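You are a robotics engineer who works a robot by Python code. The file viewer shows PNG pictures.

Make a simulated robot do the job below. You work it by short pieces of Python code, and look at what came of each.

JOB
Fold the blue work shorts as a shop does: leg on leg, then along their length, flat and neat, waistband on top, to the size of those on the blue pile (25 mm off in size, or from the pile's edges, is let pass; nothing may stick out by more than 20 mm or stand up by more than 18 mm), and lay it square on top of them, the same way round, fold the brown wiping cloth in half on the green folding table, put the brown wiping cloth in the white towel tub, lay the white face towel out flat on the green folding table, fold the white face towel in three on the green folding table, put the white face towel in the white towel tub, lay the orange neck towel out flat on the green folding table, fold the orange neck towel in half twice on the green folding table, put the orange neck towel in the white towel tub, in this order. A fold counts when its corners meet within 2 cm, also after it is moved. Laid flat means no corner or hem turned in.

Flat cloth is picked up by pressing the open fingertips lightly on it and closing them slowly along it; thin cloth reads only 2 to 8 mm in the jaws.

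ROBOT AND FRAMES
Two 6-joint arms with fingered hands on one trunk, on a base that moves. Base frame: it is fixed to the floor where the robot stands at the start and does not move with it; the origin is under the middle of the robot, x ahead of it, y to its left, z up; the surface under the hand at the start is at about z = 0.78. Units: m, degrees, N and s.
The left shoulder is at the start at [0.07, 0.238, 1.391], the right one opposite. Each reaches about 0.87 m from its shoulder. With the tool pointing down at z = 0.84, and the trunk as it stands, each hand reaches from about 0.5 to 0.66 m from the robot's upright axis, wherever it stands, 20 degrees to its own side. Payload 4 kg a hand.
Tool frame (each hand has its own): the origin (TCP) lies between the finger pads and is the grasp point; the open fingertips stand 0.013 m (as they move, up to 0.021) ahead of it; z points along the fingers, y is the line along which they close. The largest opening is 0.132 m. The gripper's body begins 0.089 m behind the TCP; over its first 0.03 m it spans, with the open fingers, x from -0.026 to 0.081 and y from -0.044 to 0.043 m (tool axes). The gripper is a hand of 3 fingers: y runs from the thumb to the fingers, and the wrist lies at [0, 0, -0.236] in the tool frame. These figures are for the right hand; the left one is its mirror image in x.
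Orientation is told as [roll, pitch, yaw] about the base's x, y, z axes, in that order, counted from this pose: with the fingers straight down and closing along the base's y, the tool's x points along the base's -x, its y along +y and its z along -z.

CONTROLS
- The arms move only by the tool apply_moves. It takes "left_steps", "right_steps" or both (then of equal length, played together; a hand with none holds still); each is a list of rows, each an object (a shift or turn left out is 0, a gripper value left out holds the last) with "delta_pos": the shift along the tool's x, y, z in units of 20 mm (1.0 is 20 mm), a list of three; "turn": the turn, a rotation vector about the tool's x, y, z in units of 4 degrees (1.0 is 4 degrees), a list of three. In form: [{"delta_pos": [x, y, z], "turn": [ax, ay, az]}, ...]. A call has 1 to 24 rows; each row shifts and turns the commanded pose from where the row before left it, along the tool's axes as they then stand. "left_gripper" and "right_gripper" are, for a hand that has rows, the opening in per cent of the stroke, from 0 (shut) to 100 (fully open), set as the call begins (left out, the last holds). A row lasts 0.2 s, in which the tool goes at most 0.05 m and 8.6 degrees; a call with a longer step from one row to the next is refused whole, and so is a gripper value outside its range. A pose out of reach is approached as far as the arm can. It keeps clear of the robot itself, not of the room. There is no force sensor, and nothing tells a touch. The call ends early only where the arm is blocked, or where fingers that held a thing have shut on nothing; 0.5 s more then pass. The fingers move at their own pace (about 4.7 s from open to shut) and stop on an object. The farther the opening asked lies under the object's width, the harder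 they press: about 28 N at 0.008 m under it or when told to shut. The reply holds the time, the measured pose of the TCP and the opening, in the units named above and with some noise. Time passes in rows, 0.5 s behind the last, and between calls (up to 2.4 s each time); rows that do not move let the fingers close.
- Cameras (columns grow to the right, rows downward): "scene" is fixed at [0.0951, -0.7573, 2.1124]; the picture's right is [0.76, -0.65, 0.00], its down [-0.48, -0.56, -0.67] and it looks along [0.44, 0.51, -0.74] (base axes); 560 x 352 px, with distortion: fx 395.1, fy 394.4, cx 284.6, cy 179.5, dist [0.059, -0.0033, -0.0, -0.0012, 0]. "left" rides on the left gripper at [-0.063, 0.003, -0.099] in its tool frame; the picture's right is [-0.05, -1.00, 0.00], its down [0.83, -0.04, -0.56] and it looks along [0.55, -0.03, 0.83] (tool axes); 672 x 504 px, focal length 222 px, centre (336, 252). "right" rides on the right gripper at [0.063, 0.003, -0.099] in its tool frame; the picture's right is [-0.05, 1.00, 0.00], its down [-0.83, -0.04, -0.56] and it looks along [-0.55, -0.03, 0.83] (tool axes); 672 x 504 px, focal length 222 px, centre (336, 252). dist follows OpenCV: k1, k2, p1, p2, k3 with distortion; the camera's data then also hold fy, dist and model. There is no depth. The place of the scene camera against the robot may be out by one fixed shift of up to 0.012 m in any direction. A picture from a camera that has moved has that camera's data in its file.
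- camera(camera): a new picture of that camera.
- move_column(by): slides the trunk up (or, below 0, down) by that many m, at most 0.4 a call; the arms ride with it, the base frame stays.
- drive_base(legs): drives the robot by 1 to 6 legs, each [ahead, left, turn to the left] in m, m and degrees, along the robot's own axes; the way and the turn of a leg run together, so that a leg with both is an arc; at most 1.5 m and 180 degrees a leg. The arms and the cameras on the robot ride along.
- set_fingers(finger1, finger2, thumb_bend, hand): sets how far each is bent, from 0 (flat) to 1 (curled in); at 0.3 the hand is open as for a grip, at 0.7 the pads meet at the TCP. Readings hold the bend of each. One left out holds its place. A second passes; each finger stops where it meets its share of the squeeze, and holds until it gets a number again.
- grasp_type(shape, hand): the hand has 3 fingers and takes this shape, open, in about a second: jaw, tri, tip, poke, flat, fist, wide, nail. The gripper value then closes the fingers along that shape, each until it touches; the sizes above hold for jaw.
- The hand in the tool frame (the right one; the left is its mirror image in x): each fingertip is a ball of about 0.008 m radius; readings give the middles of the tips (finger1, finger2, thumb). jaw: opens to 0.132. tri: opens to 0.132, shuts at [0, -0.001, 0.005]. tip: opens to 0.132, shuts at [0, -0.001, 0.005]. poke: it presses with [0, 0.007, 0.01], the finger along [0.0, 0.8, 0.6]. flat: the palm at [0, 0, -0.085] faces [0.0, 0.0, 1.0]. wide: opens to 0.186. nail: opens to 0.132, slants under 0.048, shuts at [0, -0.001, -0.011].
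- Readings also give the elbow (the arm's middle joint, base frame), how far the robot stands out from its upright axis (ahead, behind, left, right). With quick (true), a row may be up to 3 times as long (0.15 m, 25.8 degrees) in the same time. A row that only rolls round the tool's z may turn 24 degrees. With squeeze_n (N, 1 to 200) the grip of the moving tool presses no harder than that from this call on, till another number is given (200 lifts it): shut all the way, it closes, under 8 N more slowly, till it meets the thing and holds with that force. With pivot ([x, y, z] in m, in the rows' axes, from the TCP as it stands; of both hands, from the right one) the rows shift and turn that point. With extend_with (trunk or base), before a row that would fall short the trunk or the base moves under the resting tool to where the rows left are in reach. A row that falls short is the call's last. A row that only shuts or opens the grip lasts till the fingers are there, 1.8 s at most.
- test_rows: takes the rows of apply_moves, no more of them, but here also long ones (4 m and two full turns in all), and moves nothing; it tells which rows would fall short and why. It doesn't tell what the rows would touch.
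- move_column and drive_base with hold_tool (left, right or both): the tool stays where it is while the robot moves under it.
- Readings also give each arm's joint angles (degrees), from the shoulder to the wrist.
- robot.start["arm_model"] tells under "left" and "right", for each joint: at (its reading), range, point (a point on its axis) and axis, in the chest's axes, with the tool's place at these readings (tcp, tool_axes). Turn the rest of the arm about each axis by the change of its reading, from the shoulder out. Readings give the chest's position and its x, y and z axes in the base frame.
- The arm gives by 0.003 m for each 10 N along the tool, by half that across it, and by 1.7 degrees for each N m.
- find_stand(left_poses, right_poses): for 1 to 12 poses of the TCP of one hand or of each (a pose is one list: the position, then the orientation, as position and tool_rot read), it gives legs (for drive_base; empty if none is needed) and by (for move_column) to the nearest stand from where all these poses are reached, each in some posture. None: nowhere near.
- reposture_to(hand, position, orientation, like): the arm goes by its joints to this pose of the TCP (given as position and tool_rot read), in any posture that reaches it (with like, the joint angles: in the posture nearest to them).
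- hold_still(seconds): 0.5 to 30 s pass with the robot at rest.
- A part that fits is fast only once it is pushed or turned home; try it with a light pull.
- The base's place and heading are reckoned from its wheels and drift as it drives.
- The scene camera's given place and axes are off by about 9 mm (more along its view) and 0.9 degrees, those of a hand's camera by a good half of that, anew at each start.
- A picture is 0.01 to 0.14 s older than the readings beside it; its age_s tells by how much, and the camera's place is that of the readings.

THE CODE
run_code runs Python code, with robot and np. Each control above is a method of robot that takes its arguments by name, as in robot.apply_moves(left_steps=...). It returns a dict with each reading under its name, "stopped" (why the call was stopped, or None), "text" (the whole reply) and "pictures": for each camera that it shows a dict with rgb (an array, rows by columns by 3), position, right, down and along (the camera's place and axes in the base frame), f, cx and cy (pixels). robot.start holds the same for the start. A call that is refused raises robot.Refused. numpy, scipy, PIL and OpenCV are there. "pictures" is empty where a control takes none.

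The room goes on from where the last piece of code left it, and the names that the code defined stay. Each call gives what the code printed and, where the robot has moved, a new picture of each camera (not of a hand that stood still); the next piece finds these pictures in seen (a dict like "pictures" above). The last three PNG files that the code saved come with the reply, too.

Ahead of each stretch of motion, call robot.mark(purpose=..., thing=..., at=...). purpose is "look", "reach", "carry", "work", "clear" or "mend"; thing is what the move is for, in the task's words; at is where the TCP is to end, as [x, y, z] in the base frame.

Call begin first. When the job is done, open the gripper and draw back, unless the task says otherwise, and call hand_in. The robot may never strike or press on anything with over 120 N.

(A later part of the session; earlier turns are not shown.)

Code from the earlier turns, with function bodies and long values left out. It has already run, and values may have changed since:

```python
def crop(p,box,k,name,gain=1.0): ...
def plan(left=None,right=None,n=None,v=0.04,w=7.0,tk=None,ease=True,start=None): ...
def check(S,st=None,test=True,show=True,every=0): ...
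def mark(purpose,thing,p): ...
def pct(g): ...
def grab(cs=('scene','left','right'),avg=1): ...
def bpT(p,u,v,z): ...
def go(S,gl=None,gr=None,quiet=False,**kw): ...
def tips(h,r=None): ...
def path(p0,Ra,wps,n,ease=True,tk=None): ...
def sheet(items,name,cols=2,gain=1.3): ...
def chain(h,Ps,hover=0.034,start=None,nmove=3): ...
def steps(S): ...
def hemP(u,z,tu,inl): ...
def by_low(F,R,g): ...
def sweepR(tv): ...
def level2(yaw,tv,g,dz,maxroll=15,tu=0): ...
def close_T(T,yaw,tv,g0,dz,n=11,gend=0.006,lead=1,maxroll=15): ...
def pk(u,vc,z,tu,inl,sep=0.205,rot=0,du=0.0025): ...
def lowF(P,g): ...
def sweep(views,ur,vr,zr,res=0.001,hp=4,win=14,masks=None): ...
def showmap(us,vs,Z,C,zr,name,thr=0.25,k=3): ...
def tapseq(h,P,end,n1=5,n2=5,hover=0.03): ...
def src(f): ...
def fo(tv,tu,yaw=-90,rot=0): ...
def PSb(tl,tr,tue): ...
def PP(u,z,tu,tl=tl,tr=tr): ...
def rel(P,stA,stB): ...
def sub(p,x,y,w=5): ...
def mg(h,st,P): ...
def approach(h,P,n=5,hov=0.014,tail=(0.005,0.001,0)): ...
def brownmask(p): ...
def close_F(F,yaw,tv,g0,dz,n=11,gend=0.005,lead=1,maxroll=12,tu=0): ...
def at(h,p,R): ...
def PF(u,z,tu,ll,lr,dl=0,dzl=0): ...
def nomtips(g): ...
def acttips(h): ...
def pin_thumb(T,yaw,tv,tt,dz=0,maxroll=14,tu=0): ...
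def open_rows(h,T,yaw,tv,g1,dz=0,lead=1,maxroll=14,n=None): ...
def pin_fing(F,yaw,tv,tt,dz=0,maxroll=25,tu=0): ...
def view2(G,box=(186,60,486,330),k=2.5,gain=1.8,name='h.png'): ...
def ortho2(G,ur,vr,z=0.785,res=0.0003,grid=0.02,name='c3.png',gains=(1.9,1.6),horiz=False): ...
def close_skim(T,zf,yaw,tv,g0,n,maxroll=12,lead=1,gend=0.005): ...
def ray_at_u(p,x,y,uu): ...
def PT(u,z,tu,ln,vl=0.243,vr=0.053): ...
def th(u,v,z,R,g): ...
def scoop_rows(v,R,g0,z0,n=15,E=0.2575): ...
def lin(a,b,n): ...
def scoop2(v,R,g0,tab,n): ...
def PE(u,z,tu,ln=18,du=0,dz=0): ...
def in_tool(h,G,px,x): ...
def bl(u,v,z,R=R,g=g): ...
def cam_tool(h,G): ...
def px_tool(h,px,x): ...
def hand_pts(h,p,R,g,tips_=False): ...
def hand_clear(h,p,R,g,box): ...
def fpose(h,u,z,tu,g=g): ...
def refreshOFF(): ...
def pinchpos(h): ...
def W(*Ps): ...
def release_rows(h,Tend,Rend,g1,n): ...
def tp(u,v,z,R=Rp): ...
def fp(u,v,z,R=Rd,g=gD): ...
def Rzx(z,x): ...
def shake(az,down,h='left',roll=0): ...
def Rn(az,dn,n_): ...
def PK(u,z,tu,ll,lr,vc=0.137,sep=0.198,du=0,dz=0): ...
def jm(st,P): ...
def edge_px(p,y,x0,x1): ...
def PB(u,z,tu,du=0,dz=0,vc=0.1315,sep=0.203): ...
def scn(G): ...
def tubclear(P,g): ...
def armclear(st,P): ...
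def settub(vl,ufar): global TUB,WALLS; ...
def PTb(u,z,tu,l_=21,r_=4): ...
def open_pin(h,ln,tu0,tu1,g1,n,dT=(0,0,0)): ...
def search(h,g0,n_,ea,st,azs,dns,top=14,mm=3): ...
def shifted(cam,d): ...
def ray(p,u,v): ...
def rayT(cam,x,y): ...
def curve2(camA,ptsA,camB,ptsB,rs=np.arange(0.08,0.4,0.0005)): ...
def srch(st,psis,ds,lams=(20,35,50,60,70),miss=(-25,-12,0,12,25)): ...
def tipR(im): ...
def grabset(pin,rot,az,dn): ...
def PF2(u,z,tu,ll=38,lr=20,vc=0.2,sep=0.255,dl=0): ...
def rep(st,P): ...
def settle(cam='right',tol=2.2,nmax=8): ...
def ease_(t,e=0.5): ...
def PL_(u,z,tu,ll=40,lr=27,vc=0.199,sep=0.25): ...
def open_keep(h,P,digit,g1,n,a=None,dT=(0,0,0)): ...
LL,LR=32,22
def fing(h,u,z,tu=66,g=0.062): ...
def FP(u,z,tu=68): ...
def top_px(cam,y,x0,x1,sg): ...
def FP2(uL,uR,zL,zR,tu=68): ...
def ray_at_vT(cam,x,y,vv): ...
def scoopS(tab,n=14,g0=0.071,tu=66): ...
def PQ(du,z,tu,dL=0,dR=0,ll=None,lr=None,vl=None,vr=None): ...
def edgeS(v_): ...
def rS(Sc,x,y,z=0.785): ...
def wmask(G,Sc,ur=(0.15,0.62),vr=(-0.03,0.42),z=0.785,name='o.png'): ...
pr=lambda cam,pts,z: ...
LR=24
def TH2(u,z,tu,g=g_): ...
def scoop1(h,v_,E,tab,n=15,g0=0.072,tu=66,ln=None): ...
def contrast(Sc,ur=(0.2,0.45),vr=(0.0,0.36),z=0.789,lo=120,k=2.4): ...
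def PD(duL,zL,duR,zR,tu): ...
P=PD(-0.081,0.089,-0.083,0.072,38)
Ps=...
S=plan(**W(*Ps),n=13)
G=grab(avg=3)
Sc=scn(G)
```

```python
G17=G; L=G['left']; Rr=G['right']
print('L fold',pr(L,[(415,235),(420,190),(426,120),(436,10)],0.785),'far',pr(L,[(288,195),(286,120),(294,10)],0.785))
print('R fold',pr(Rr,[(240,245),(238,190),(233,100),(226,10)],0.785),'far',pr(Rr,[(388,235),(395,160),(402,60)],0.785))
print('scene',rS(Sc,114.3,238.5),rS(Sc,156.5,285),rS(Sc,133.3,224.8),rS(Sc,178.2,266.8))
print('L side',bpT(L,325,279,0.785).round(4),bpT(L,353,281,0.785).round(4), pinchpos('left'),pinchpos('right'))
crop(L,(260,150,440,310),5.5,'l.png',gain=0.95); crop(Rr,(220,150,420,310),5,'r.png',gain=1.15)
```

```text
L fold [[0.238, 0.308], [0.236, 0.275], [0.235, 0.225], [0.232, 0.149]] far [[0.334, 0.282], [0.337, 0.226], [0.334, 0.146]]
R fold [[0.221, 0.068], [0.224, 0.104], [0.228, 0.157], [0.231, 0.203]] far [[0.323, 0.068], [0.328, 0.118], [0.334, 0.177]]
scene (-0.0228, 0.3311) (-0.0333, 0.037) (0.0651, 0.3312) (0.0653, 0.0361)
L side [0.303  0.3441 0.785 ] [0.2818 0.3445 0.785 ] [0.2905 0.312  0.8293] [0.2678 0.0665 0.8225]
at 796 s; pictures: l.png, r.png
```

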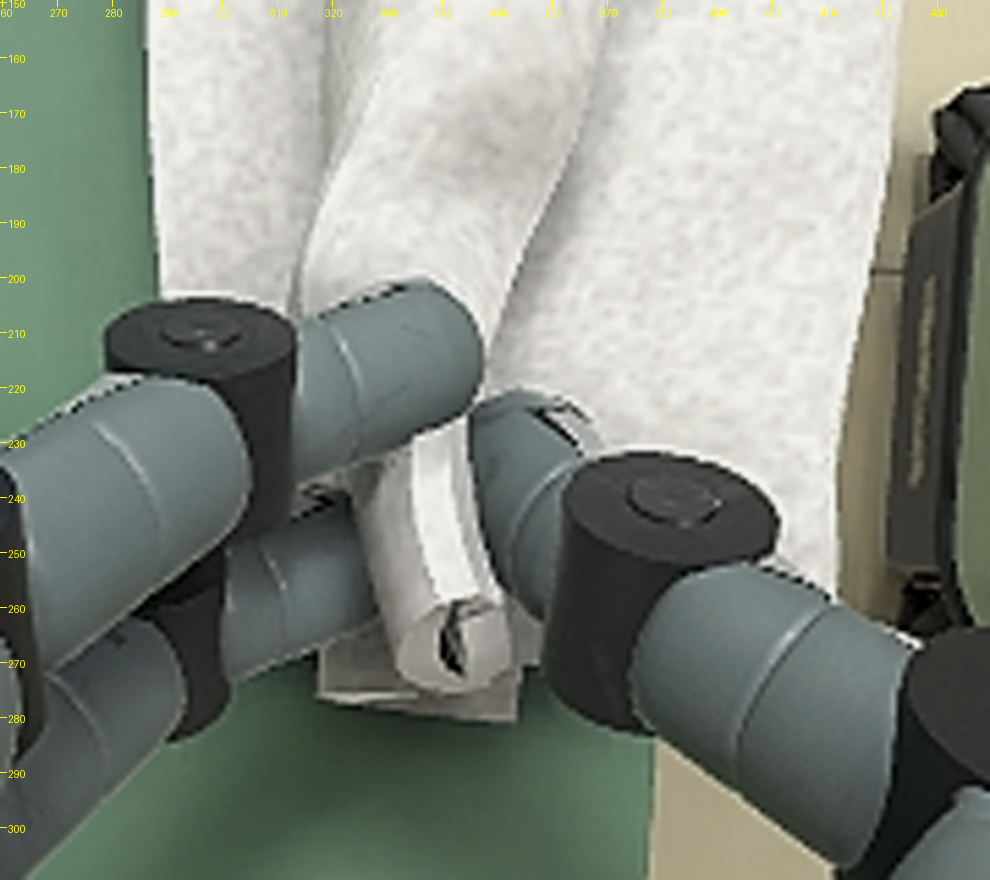

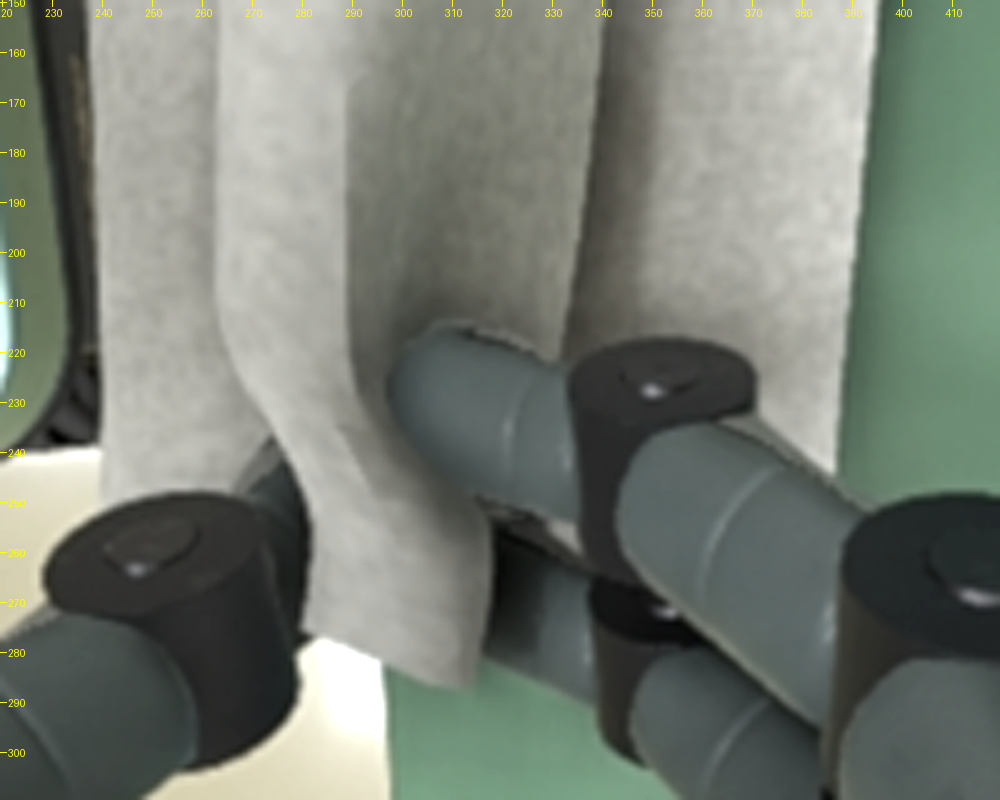

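```python
vLp,vRp=0.3125,0.0635
Pe=PD(0.035,0.024,0.028,0.024,0); S=plan(**W(PD(0.034,0.036,0.022,0.033,3),Pe),n=5); print(check(S))
r=go(S); print(tips('left'),tips('right'))
G=grab(avg=3); Sc=scn(G)
sheet([G['left']['rgb'],G['right']['rgb']],'h.png',gain=1.0)
crop(G['scene'],(90,200,210,300),8,'s.png')
```

```text
rows 5 tight: {'left j2': (8.913, 0), 'left j5': (11.85, 0), 'right j2': (9.809, 0), 'right j5': (8.032, 0)}
every row is in reach
True
left at [0.3028 0.3127 0.8107] off cmd mm [ 1.4 -1.9  2.9] gap 0.0038 bend [0.73, 0.72, 0.66] q [21.0, -1.1, 0.0, 85.8, 32.0, -103.6, 9.4]
right at [0.2986 0.0625 0.8078] off cmd mm [ 1.  -0.4  0.7] gap 0.0096 bend [0.76, 0.75, 0.6] q [21.4, 0.4, 0.0, 87.6, 25.3, -107.1, 7.4]
stand [-0.226  0.212 -0.7    1.238] clock 797.6 stopped None
[[0.3021 0.2999 0.8125]
 [0.3082 0.3198 0.801 ]
 [0.2901 0.3117 0.8088]] [[0.2926 0.0742 0.8111]
 [0.2931 0.0528 0.8003]
 [0.2768 0.0631 0.8056]]
at 798 s; pictures: scene, right, left, h.png, s.png
```

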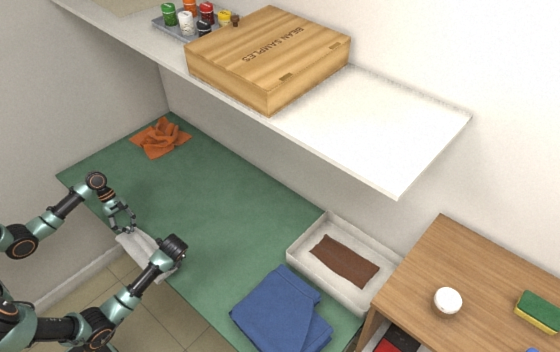

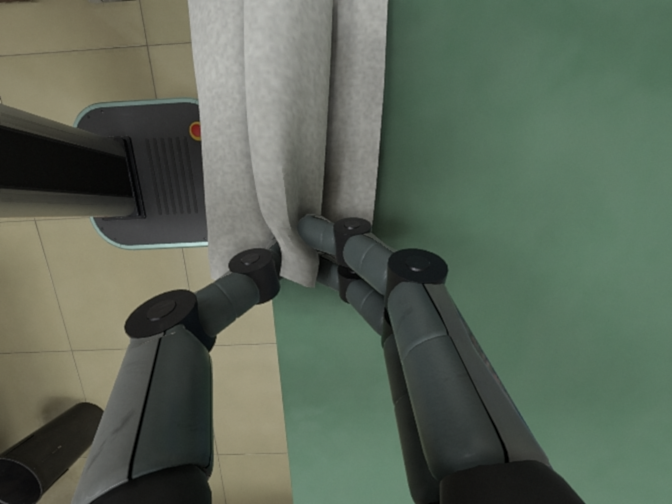

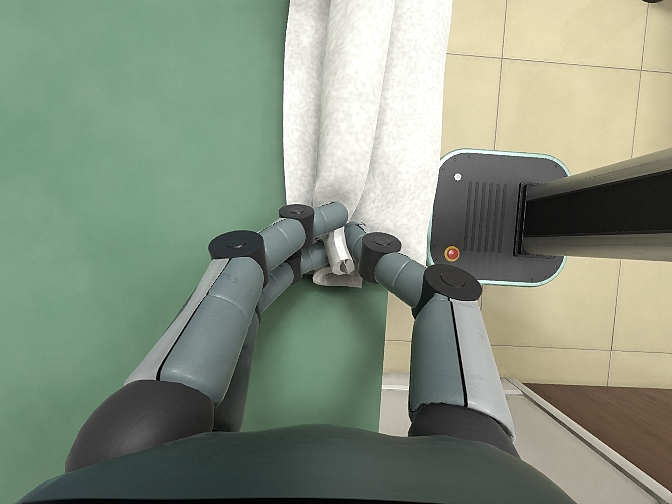

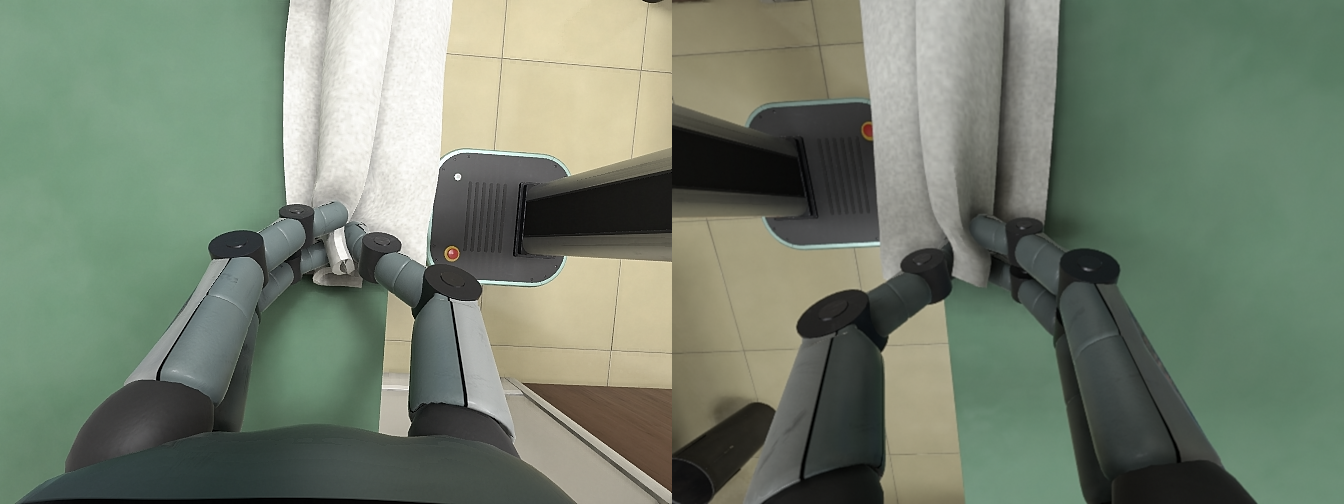

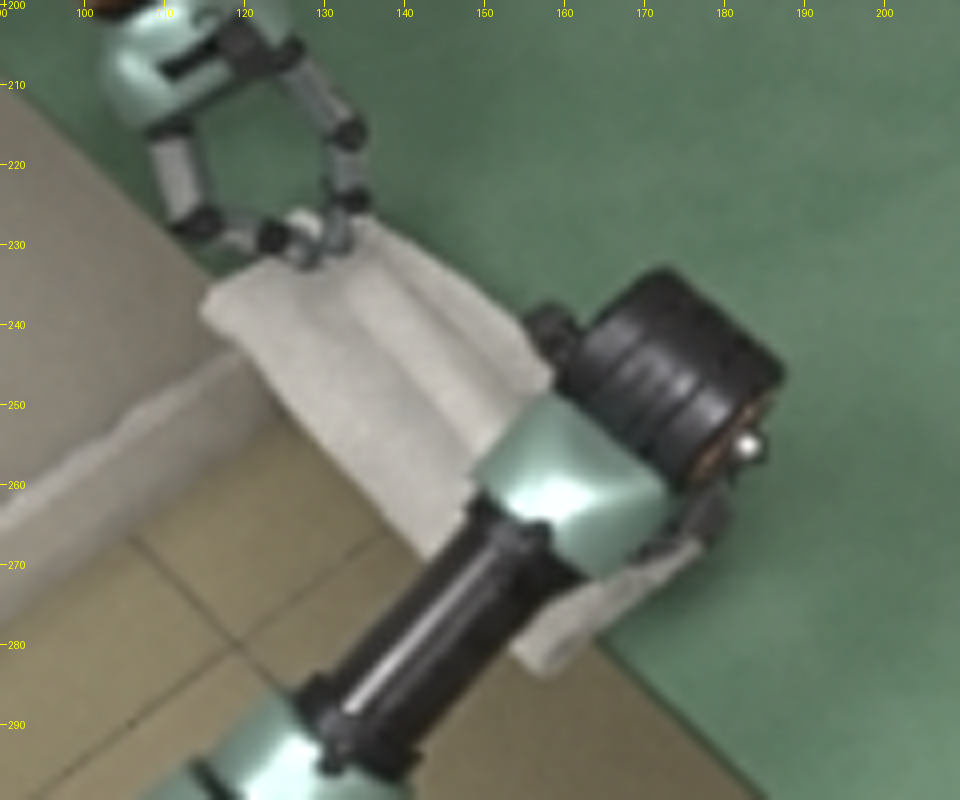

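```python
G18=G
Ps=[PD(0.024,0.052,0.016,0.046,7),PD(0.002,0.078,-0.003,0.066,14),PD(-0.024,0.078,-0.026,0.065,16)]
S=plan(**W(*Ps),n=10); print(check(S))
mark('mend','white face towel',Ps[-1]['right'][0])
r=go(S)
G=grab(avg=3); Sc=scn(G)
crop(G['left'],(240,130,440,330),5,'l.png',gain=0.95); crop(G['right'],(220,130,420,330),5,'r.png',gain=1.15)
crop(G['scene'],(90,200,210,300),8,'s.png')
```

```text
rows 10 tight: {'left j2': (8.54, 9), 'left j5': (11.387, 5), 'right j2': (9.796, 1), 'right j5': (8.19, 0)}
every row is in reach
True
left at [0.2413 0.3138 0.8636] off cmd mm [-0.1 -0.8  0.5] gap 0.0035 bend [0.73, 0.72, 0.66] q [4.1, -2.1, 0.0, 116.9, 30.7, -103.1, 7.7]
right at [0.2434 0.063  0.8517] off cmd mm [0.8 0.1 0.2] gap 0.0093 bend [0.76, 0.75, 0.6] q [4.6, 1.0, 0.0, 116.9, 25.8, -104.2, 6.5]
stand [-0.226  0.213 -0.6    1.238] clock 800.1 stopped None
at 800 s; pictures: scene, right, left, l.png, r.png, s.png
```

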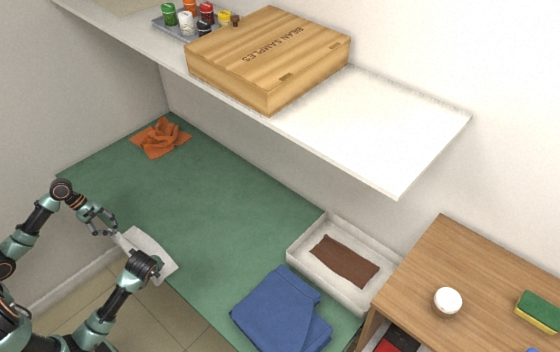

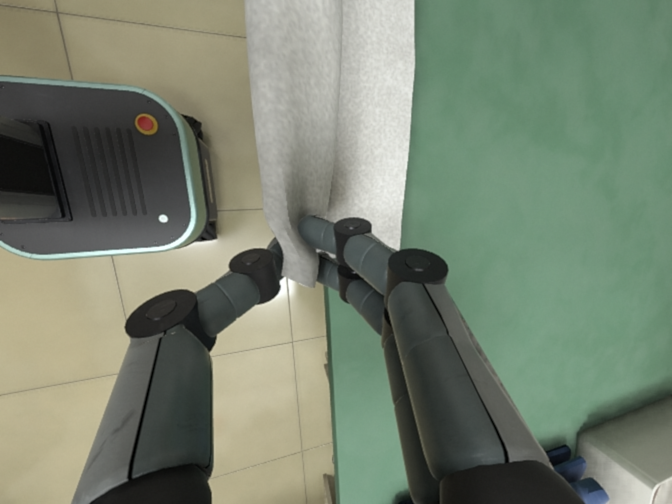

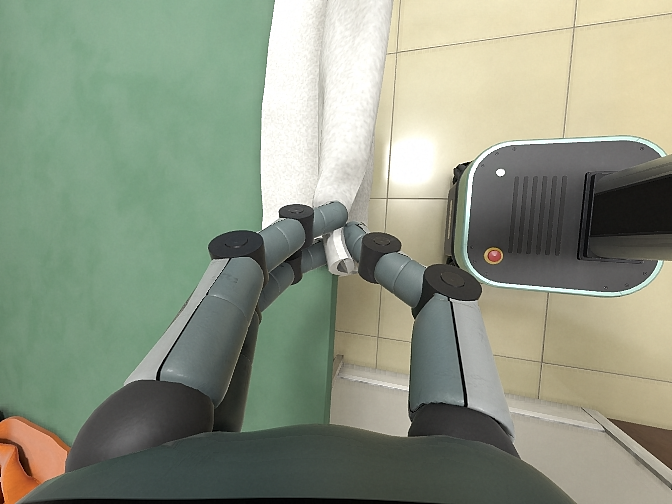

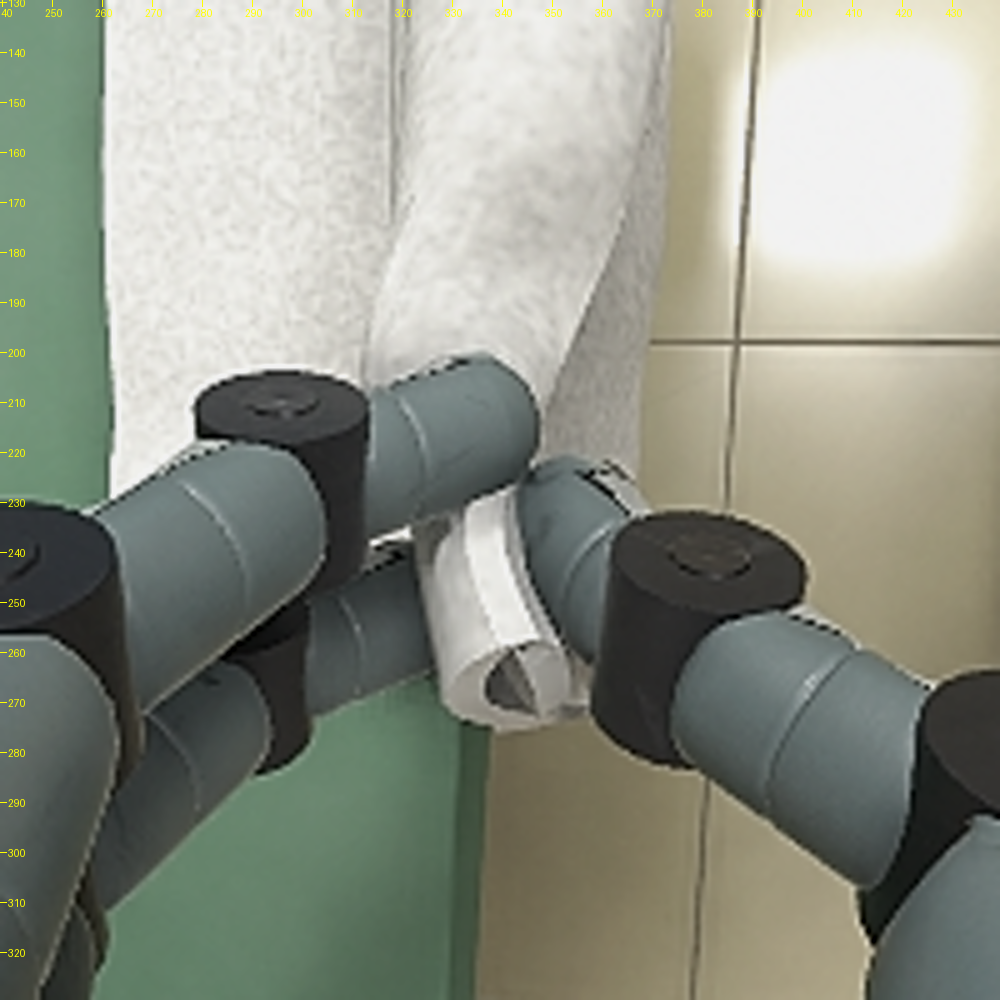

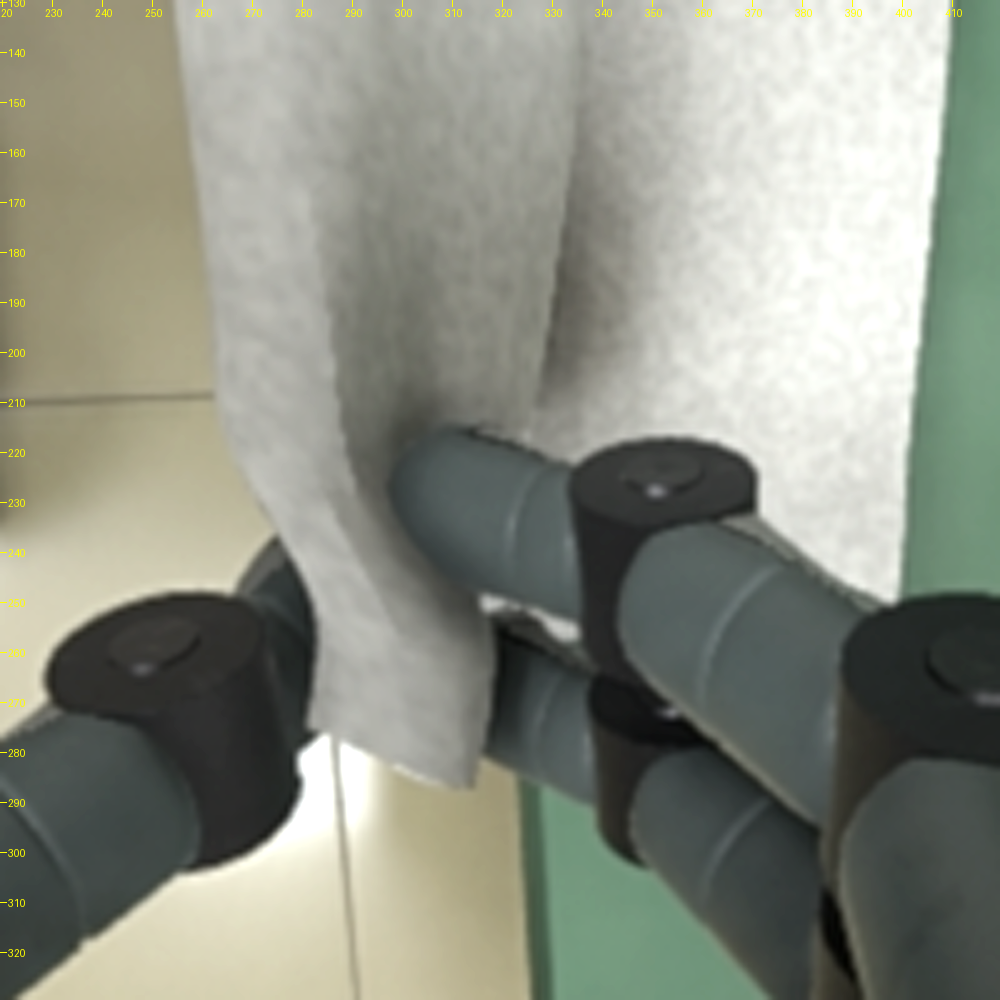

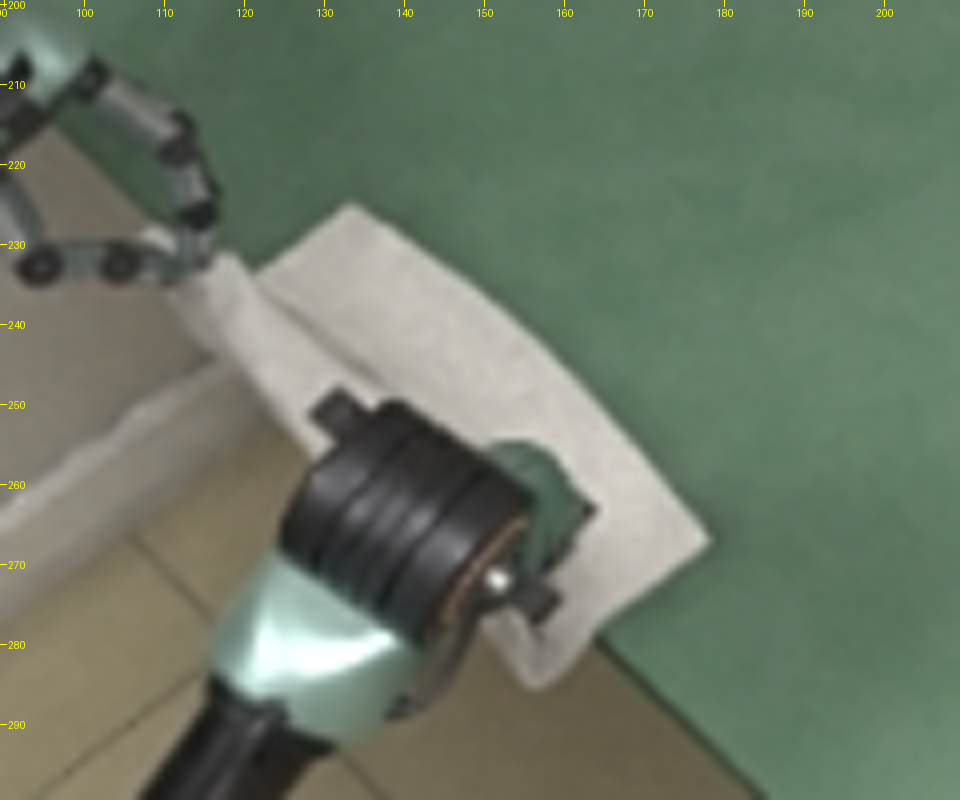

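```python
print('inner hem L',pr(G['left'],[(318,175),(318,130),(321,60)],0.785),'R',pr(G['right'],[(327,210),(335,130),(341,50)],0.785))
Ps=[PD(-0.026,0.094,-0.028,0.079,21),PD(-0.044,0.097,-0.046,0.080,21),PD(-0.043,0.082,-0.044,0.068,17),PD(-0.037,0.066,-0.038,0.053,13)]
S=plan(**W(*Ps),n=12); print(check(S))
r=go(S)
G=grab(avg=3); Sc=scn(G)
crop(G['left'],(240,60,440,330),3.7,'l.png',gain=0.95); crop(G['right'],(220,60,420,330),3.7,'r.png',gain=1.15)
crop(G['scene'],(90,200,210,300),8,'s.png')
```

```text
inner hem L [[0.278, 0.255], [0.28, 0.215], [0.28, 0.153]] R [[0.257, 0.085], [0.267, 0.145], [0.275, 0.199]]
rows 12 tight: {'left j2': (7.701, 5), 'right j2': (10.495, 11), 'right j5': (10.113, 11), 'left j5': (11.635, 11)}
every row is in reach
True
left at [0.2285 0.3141 0.8511] off cmd mm [-0.1 -0.5  0.2] gap 0.0035 bend [0.73, 0.72, 0.66] q [2.5, -2.1, 0.0, 116.8, 30.7, -103.7, 8.0]
right at [0.2318 0.0628 0.8391] off cmd mm [ 0.9 -0.   0.3] gap 0.0093 bend [0.76, 0.75, 0.6] q [3.6, 1.0, 0.0, 116.2, 25.9, -105.2, 7.0]
stand [-0.226  0.213 -0.6    1.238] clock 803.6 stopped None
at 804 s; pictures: scene, right, left, l.png, r.png, s.png
```

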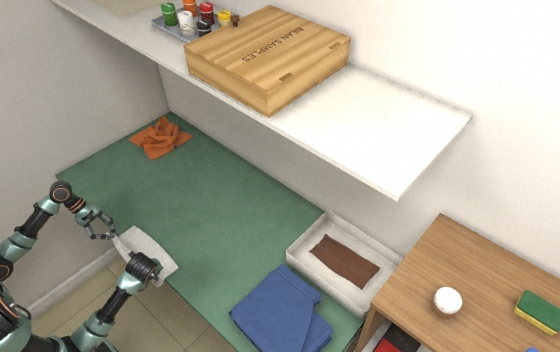

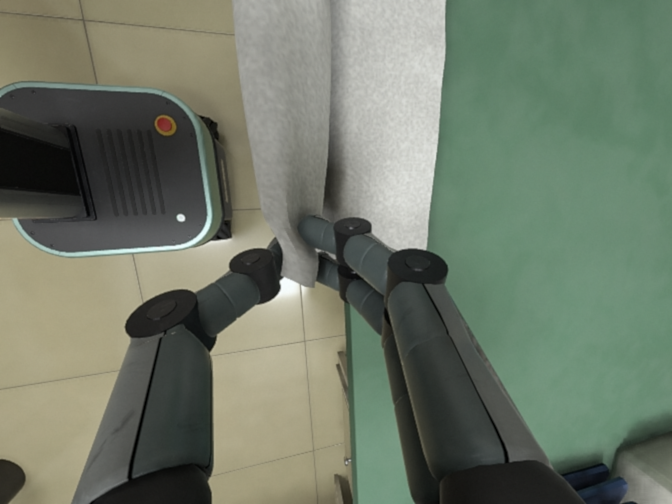

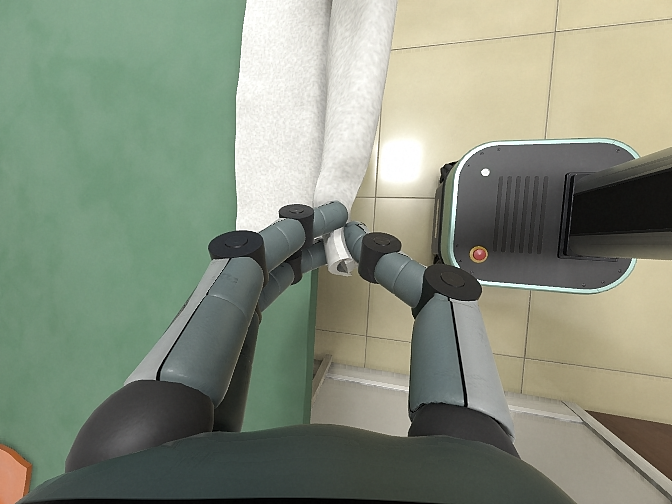

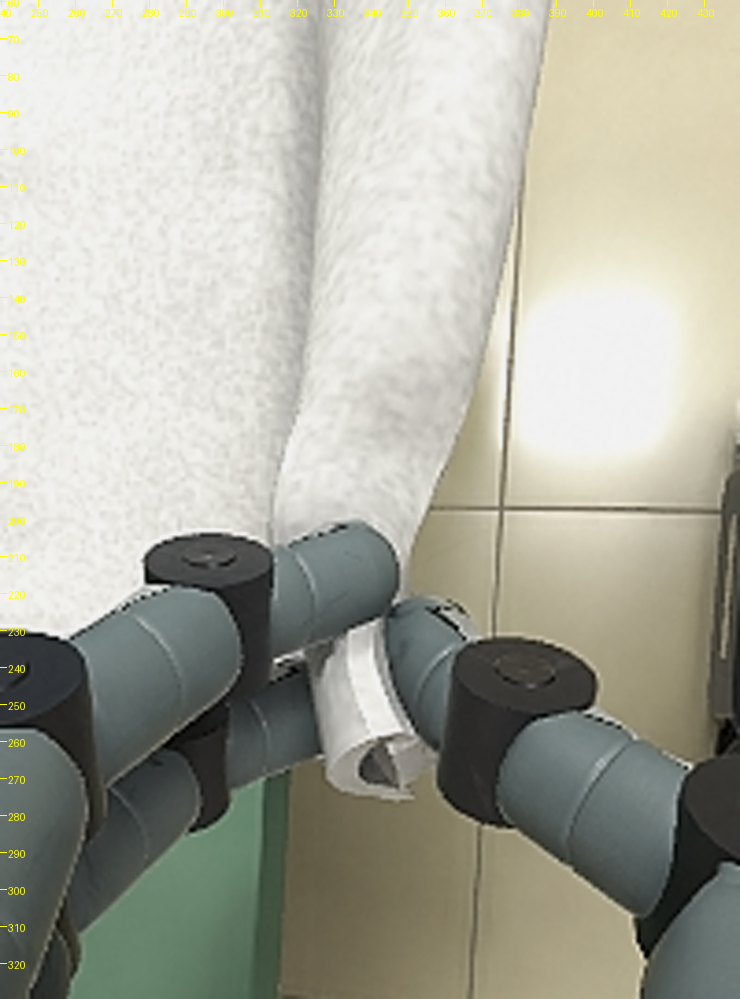

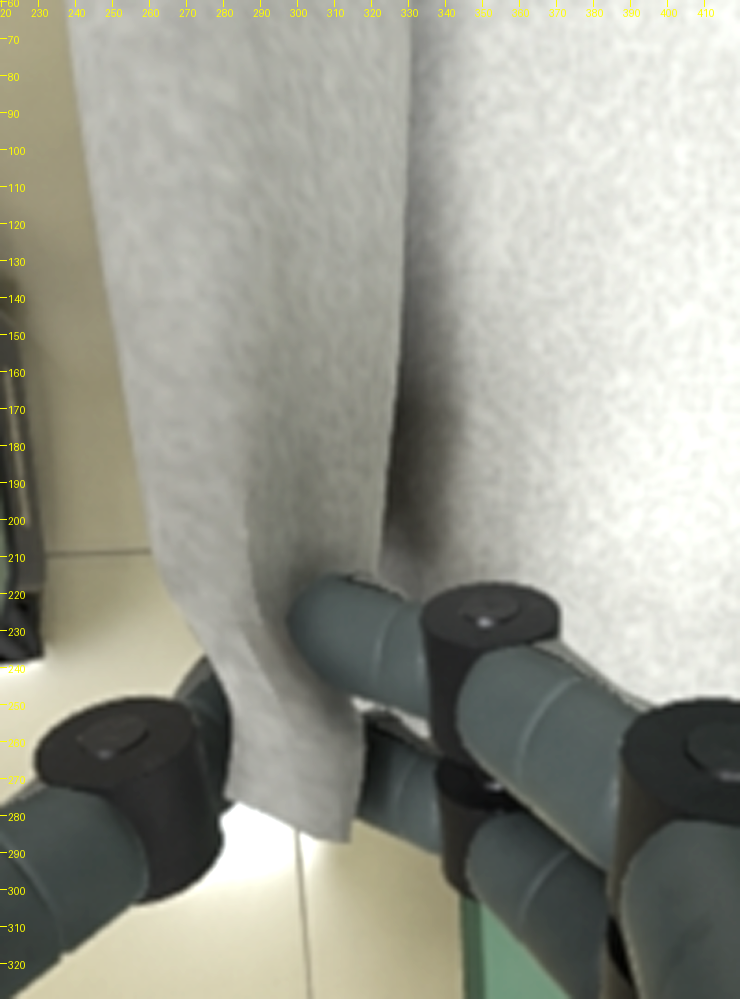

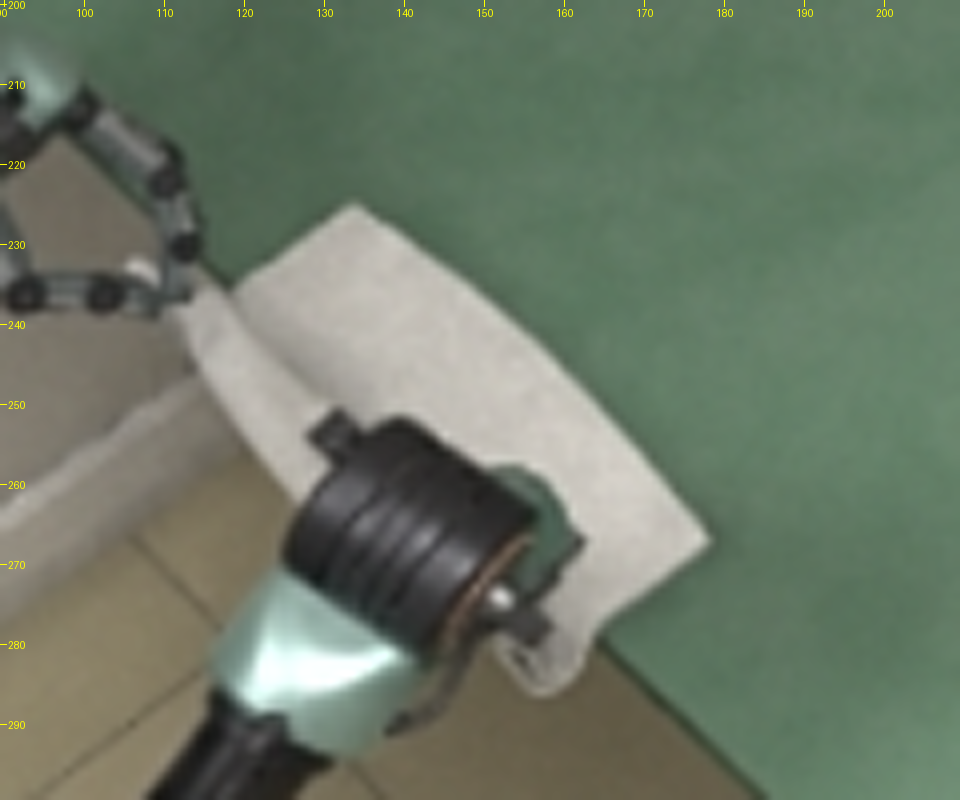

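```python
Ps=[PD(-0.024,0.054,-0.026,0.043,9),PD(-0.003,0.046,-0.007,0.037,4),PD(0.018,0.037,0.012,0.032,1),PD(0.035,0.028,0.028,0.026,-1)]
S=plan(**W(*Ps),n=12); print(check(S))
mark('work','white face towel',Ps[-1]['right'][0])
r=go(S); print(tips('left'),tips('right'))
G=grab(avg=3); Sc=scn(G)
crop(G['left'],(240,60,460,330),3.7,'l.png',gain=0.95); crop(G['right'],(190,60,420,330),3.7,'r.png',gain=1.15)
crop(G['scene'],(90,200,210,300),8,'s.png')
```

```text
rows 12 tight: {'left j2': (8.273, 0), 'left j5': (9.136, 6), 'right j2': (10.017, 8), 'right j5': (6.381, 7)}
every row is in reach
True
left at [0.3012 0.3139 0.8116] off cmd mm [-0.2 -0.7 -0.1] gap 0.0038 bend [0.73, 0.72, 0.66] q [21.3, -0.9, 0.0, 85.6, 32.4, -104.7, 9.9]
right at [0.2984 0.0634 0.8087] off cmd mm [ 0.7  0.6 -0.1] gap 0.0093 bend [0.76, 0.75, 0.6] q [22.2, 0.4, 0.0, 86.6, 25.6, -108.2, 7.8]
stand [-0.225  0.213 -0.6    1.238] clock 806.2 stopped None
[[0.3005 0.3011 0.8135]
 [0.3065 0.321  0.8018]
 [0.2885 0.313  0.8099]] [[0.2925 0.0751 0.8122]
 [0.2928 0.0537 0.8013]
 [0.2766 0.064  0.8071]]
at 806 s; pictures: scene, right, left, l.png, r.png, s.png
```

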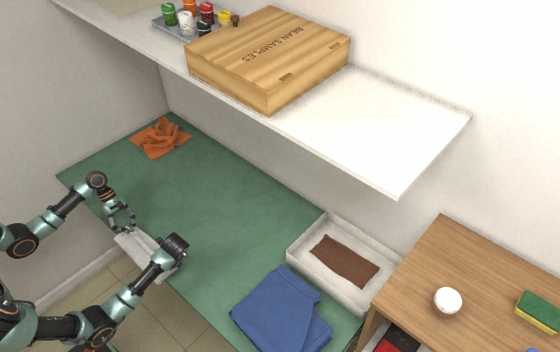

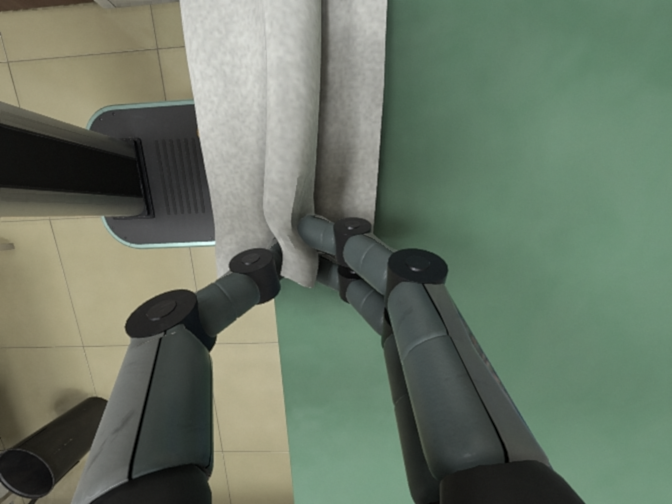

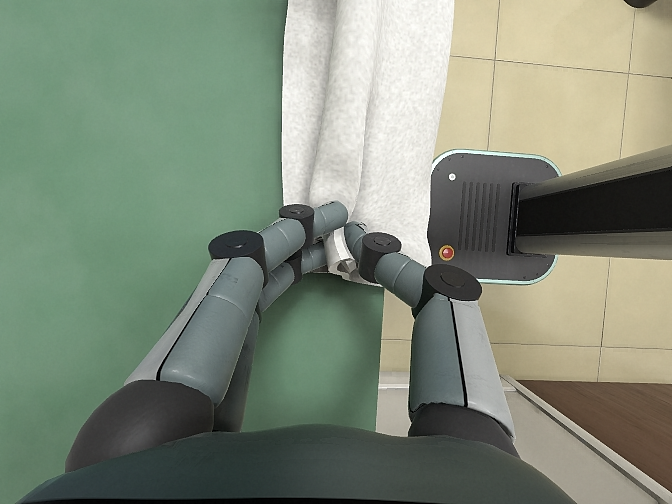

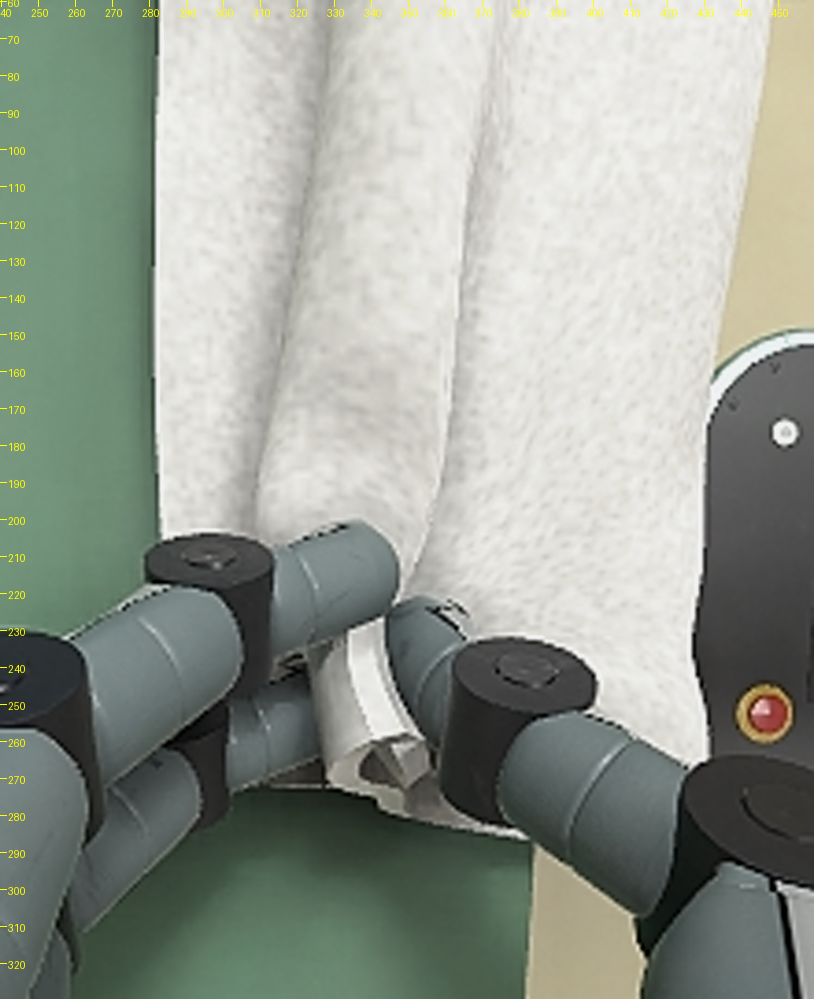

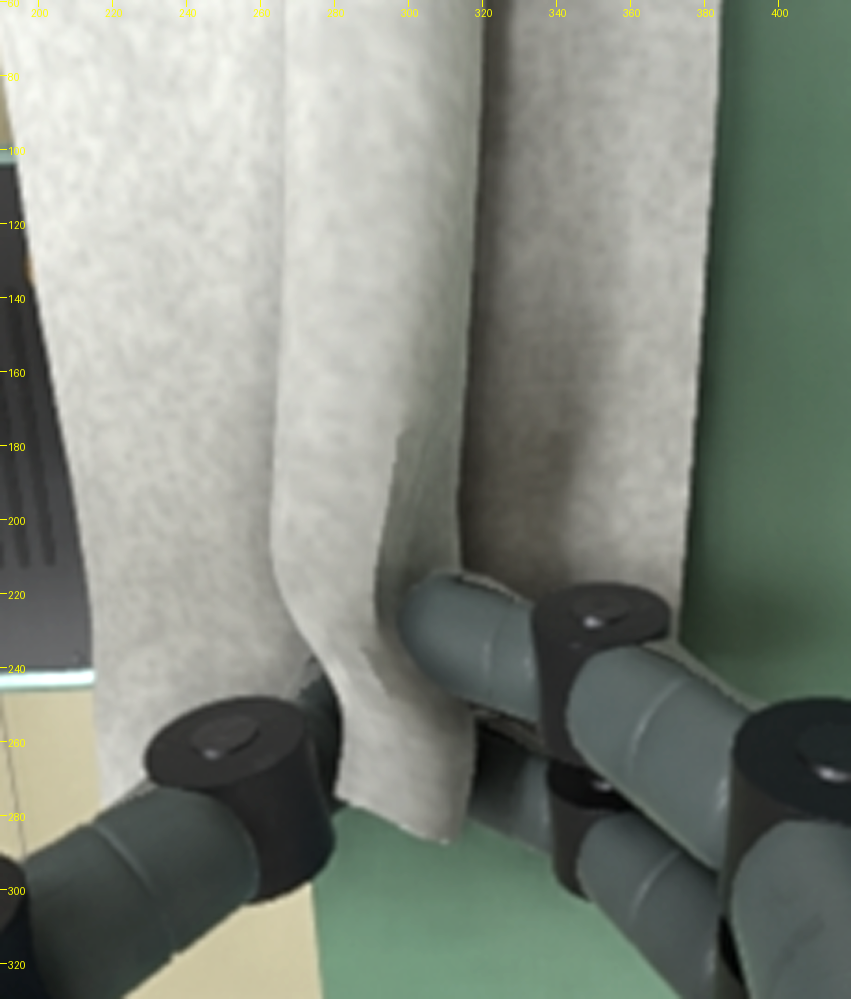

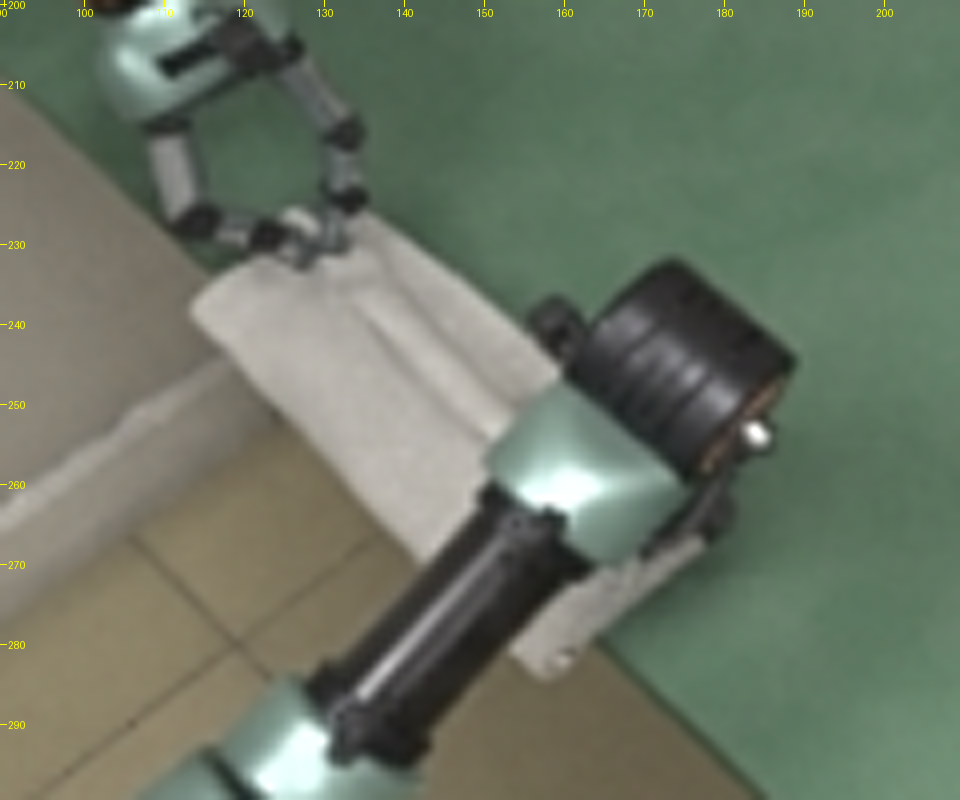

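```python
G19=G; L=G['left']; Rr=G['right']
print('L fold',pr(L,[(431,262),(427,228),(431,175),(440,110),(453,10)],0.785),'far',pr(L,[(283,200),(281,130),(287,10)],0.785))
print('R fold',pr(Rr,[(217,275),(214,230),(205,160),(194,100),(181,10)],0.785),'far',pr(Rr,[(372,230),(378,160),(384,60)],0.785))
print('scene',rS(Sc,112.8,238.3),rS(Sc,157.5,284.8))
print('L sides',pr(L,[(310,272.5),(345,279),(380,286)],0.787))
```

```text
L fold [[0.232, 0.327], [0.237, 0.304], [0.236, 0.269], [0.232, 0.226], [0.227, 0.162]] far [[0.333, 0.29], [0.335, 0.246], [0.334, 0.172]]
R fold [[0.221, 0.048], [0.224, 0.077], [0.225, 0.118], [0.224, 0.151], [0.224, 0.195]] far [[0.322, 0.072], [0.327, 0.111], [0.331, 0.162]]
scene (-0.0262, 0.3364) (-0.0304, 0.0349)
L sides [[0.313, 0.336], [0.29, 0.34], [0.267, 0.344]]
at 806 s; pictures: none, as the robot has not moved
```

```python
Pe=PD(0.038,0.028,0.038,0.026,0); S=plan(**W(Pe),n=3); r=go(S,quiet=True)
S={'left':open_pin('left',-LL,0,15,0.05,10),'right':open_pin('right',LR,0,15,0.05,10)}
for h in S:
    p,R=S[h][-1]; ln=-LL if h=='left' else LR
    S[h]+=path(p,R,[(p+[-0.002,0,0.022],fo(ln,18)),(p+[-0.03,0,0.04],fo(ln,25))],5)
print(check(S),steps(S))
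mark('clear','white face towel',S['right'][-1][0])
r=go(S,gl=pct(0.062),gr=pct(0.062))
G=grab(avg=3); Sc=scn(G)
sheet([G['left']['rgb'],G['right']['rgb']],'h.png',gain=1.0)
crop(G['scene'],(90,200,210,300),8,'s.png')
```

```text
rows 15 tight: {'left j2': (8.899, 14), 'left j5': (11.577, 0), 'right j2': (9.99, 4), 'right j5': (8.593, 0)}
every row is in reach
True {'left': (np.float64(0.014), np.float64(3.0)), 'right': (np.float64(0.014), np.float64(3.0))}
left at [0.2929 0.3159 0.8625] off cmd mm [0.  0.1 0.8] gap 0.0618 bend [0.51, 0.51, 0.51] q [6.7, -1.1, 0.0, 111.3, 30.9, -92.4, 1.4]
right at [0.2876 0.0617 0.86  ] off cmd mm [ 0.7 -0.1  1. ] gap 0.0624 bend [0.51, 0.51, 0.51] q [6.3, 1.5, 0.0, 114.1, 25.8, -94.8, 2.5]
stand [-0.226  0.213 -0.6    1.238] clock 811.4 stopped None
at 811 s; pictures: scene, right, left, h.png, s.png
```

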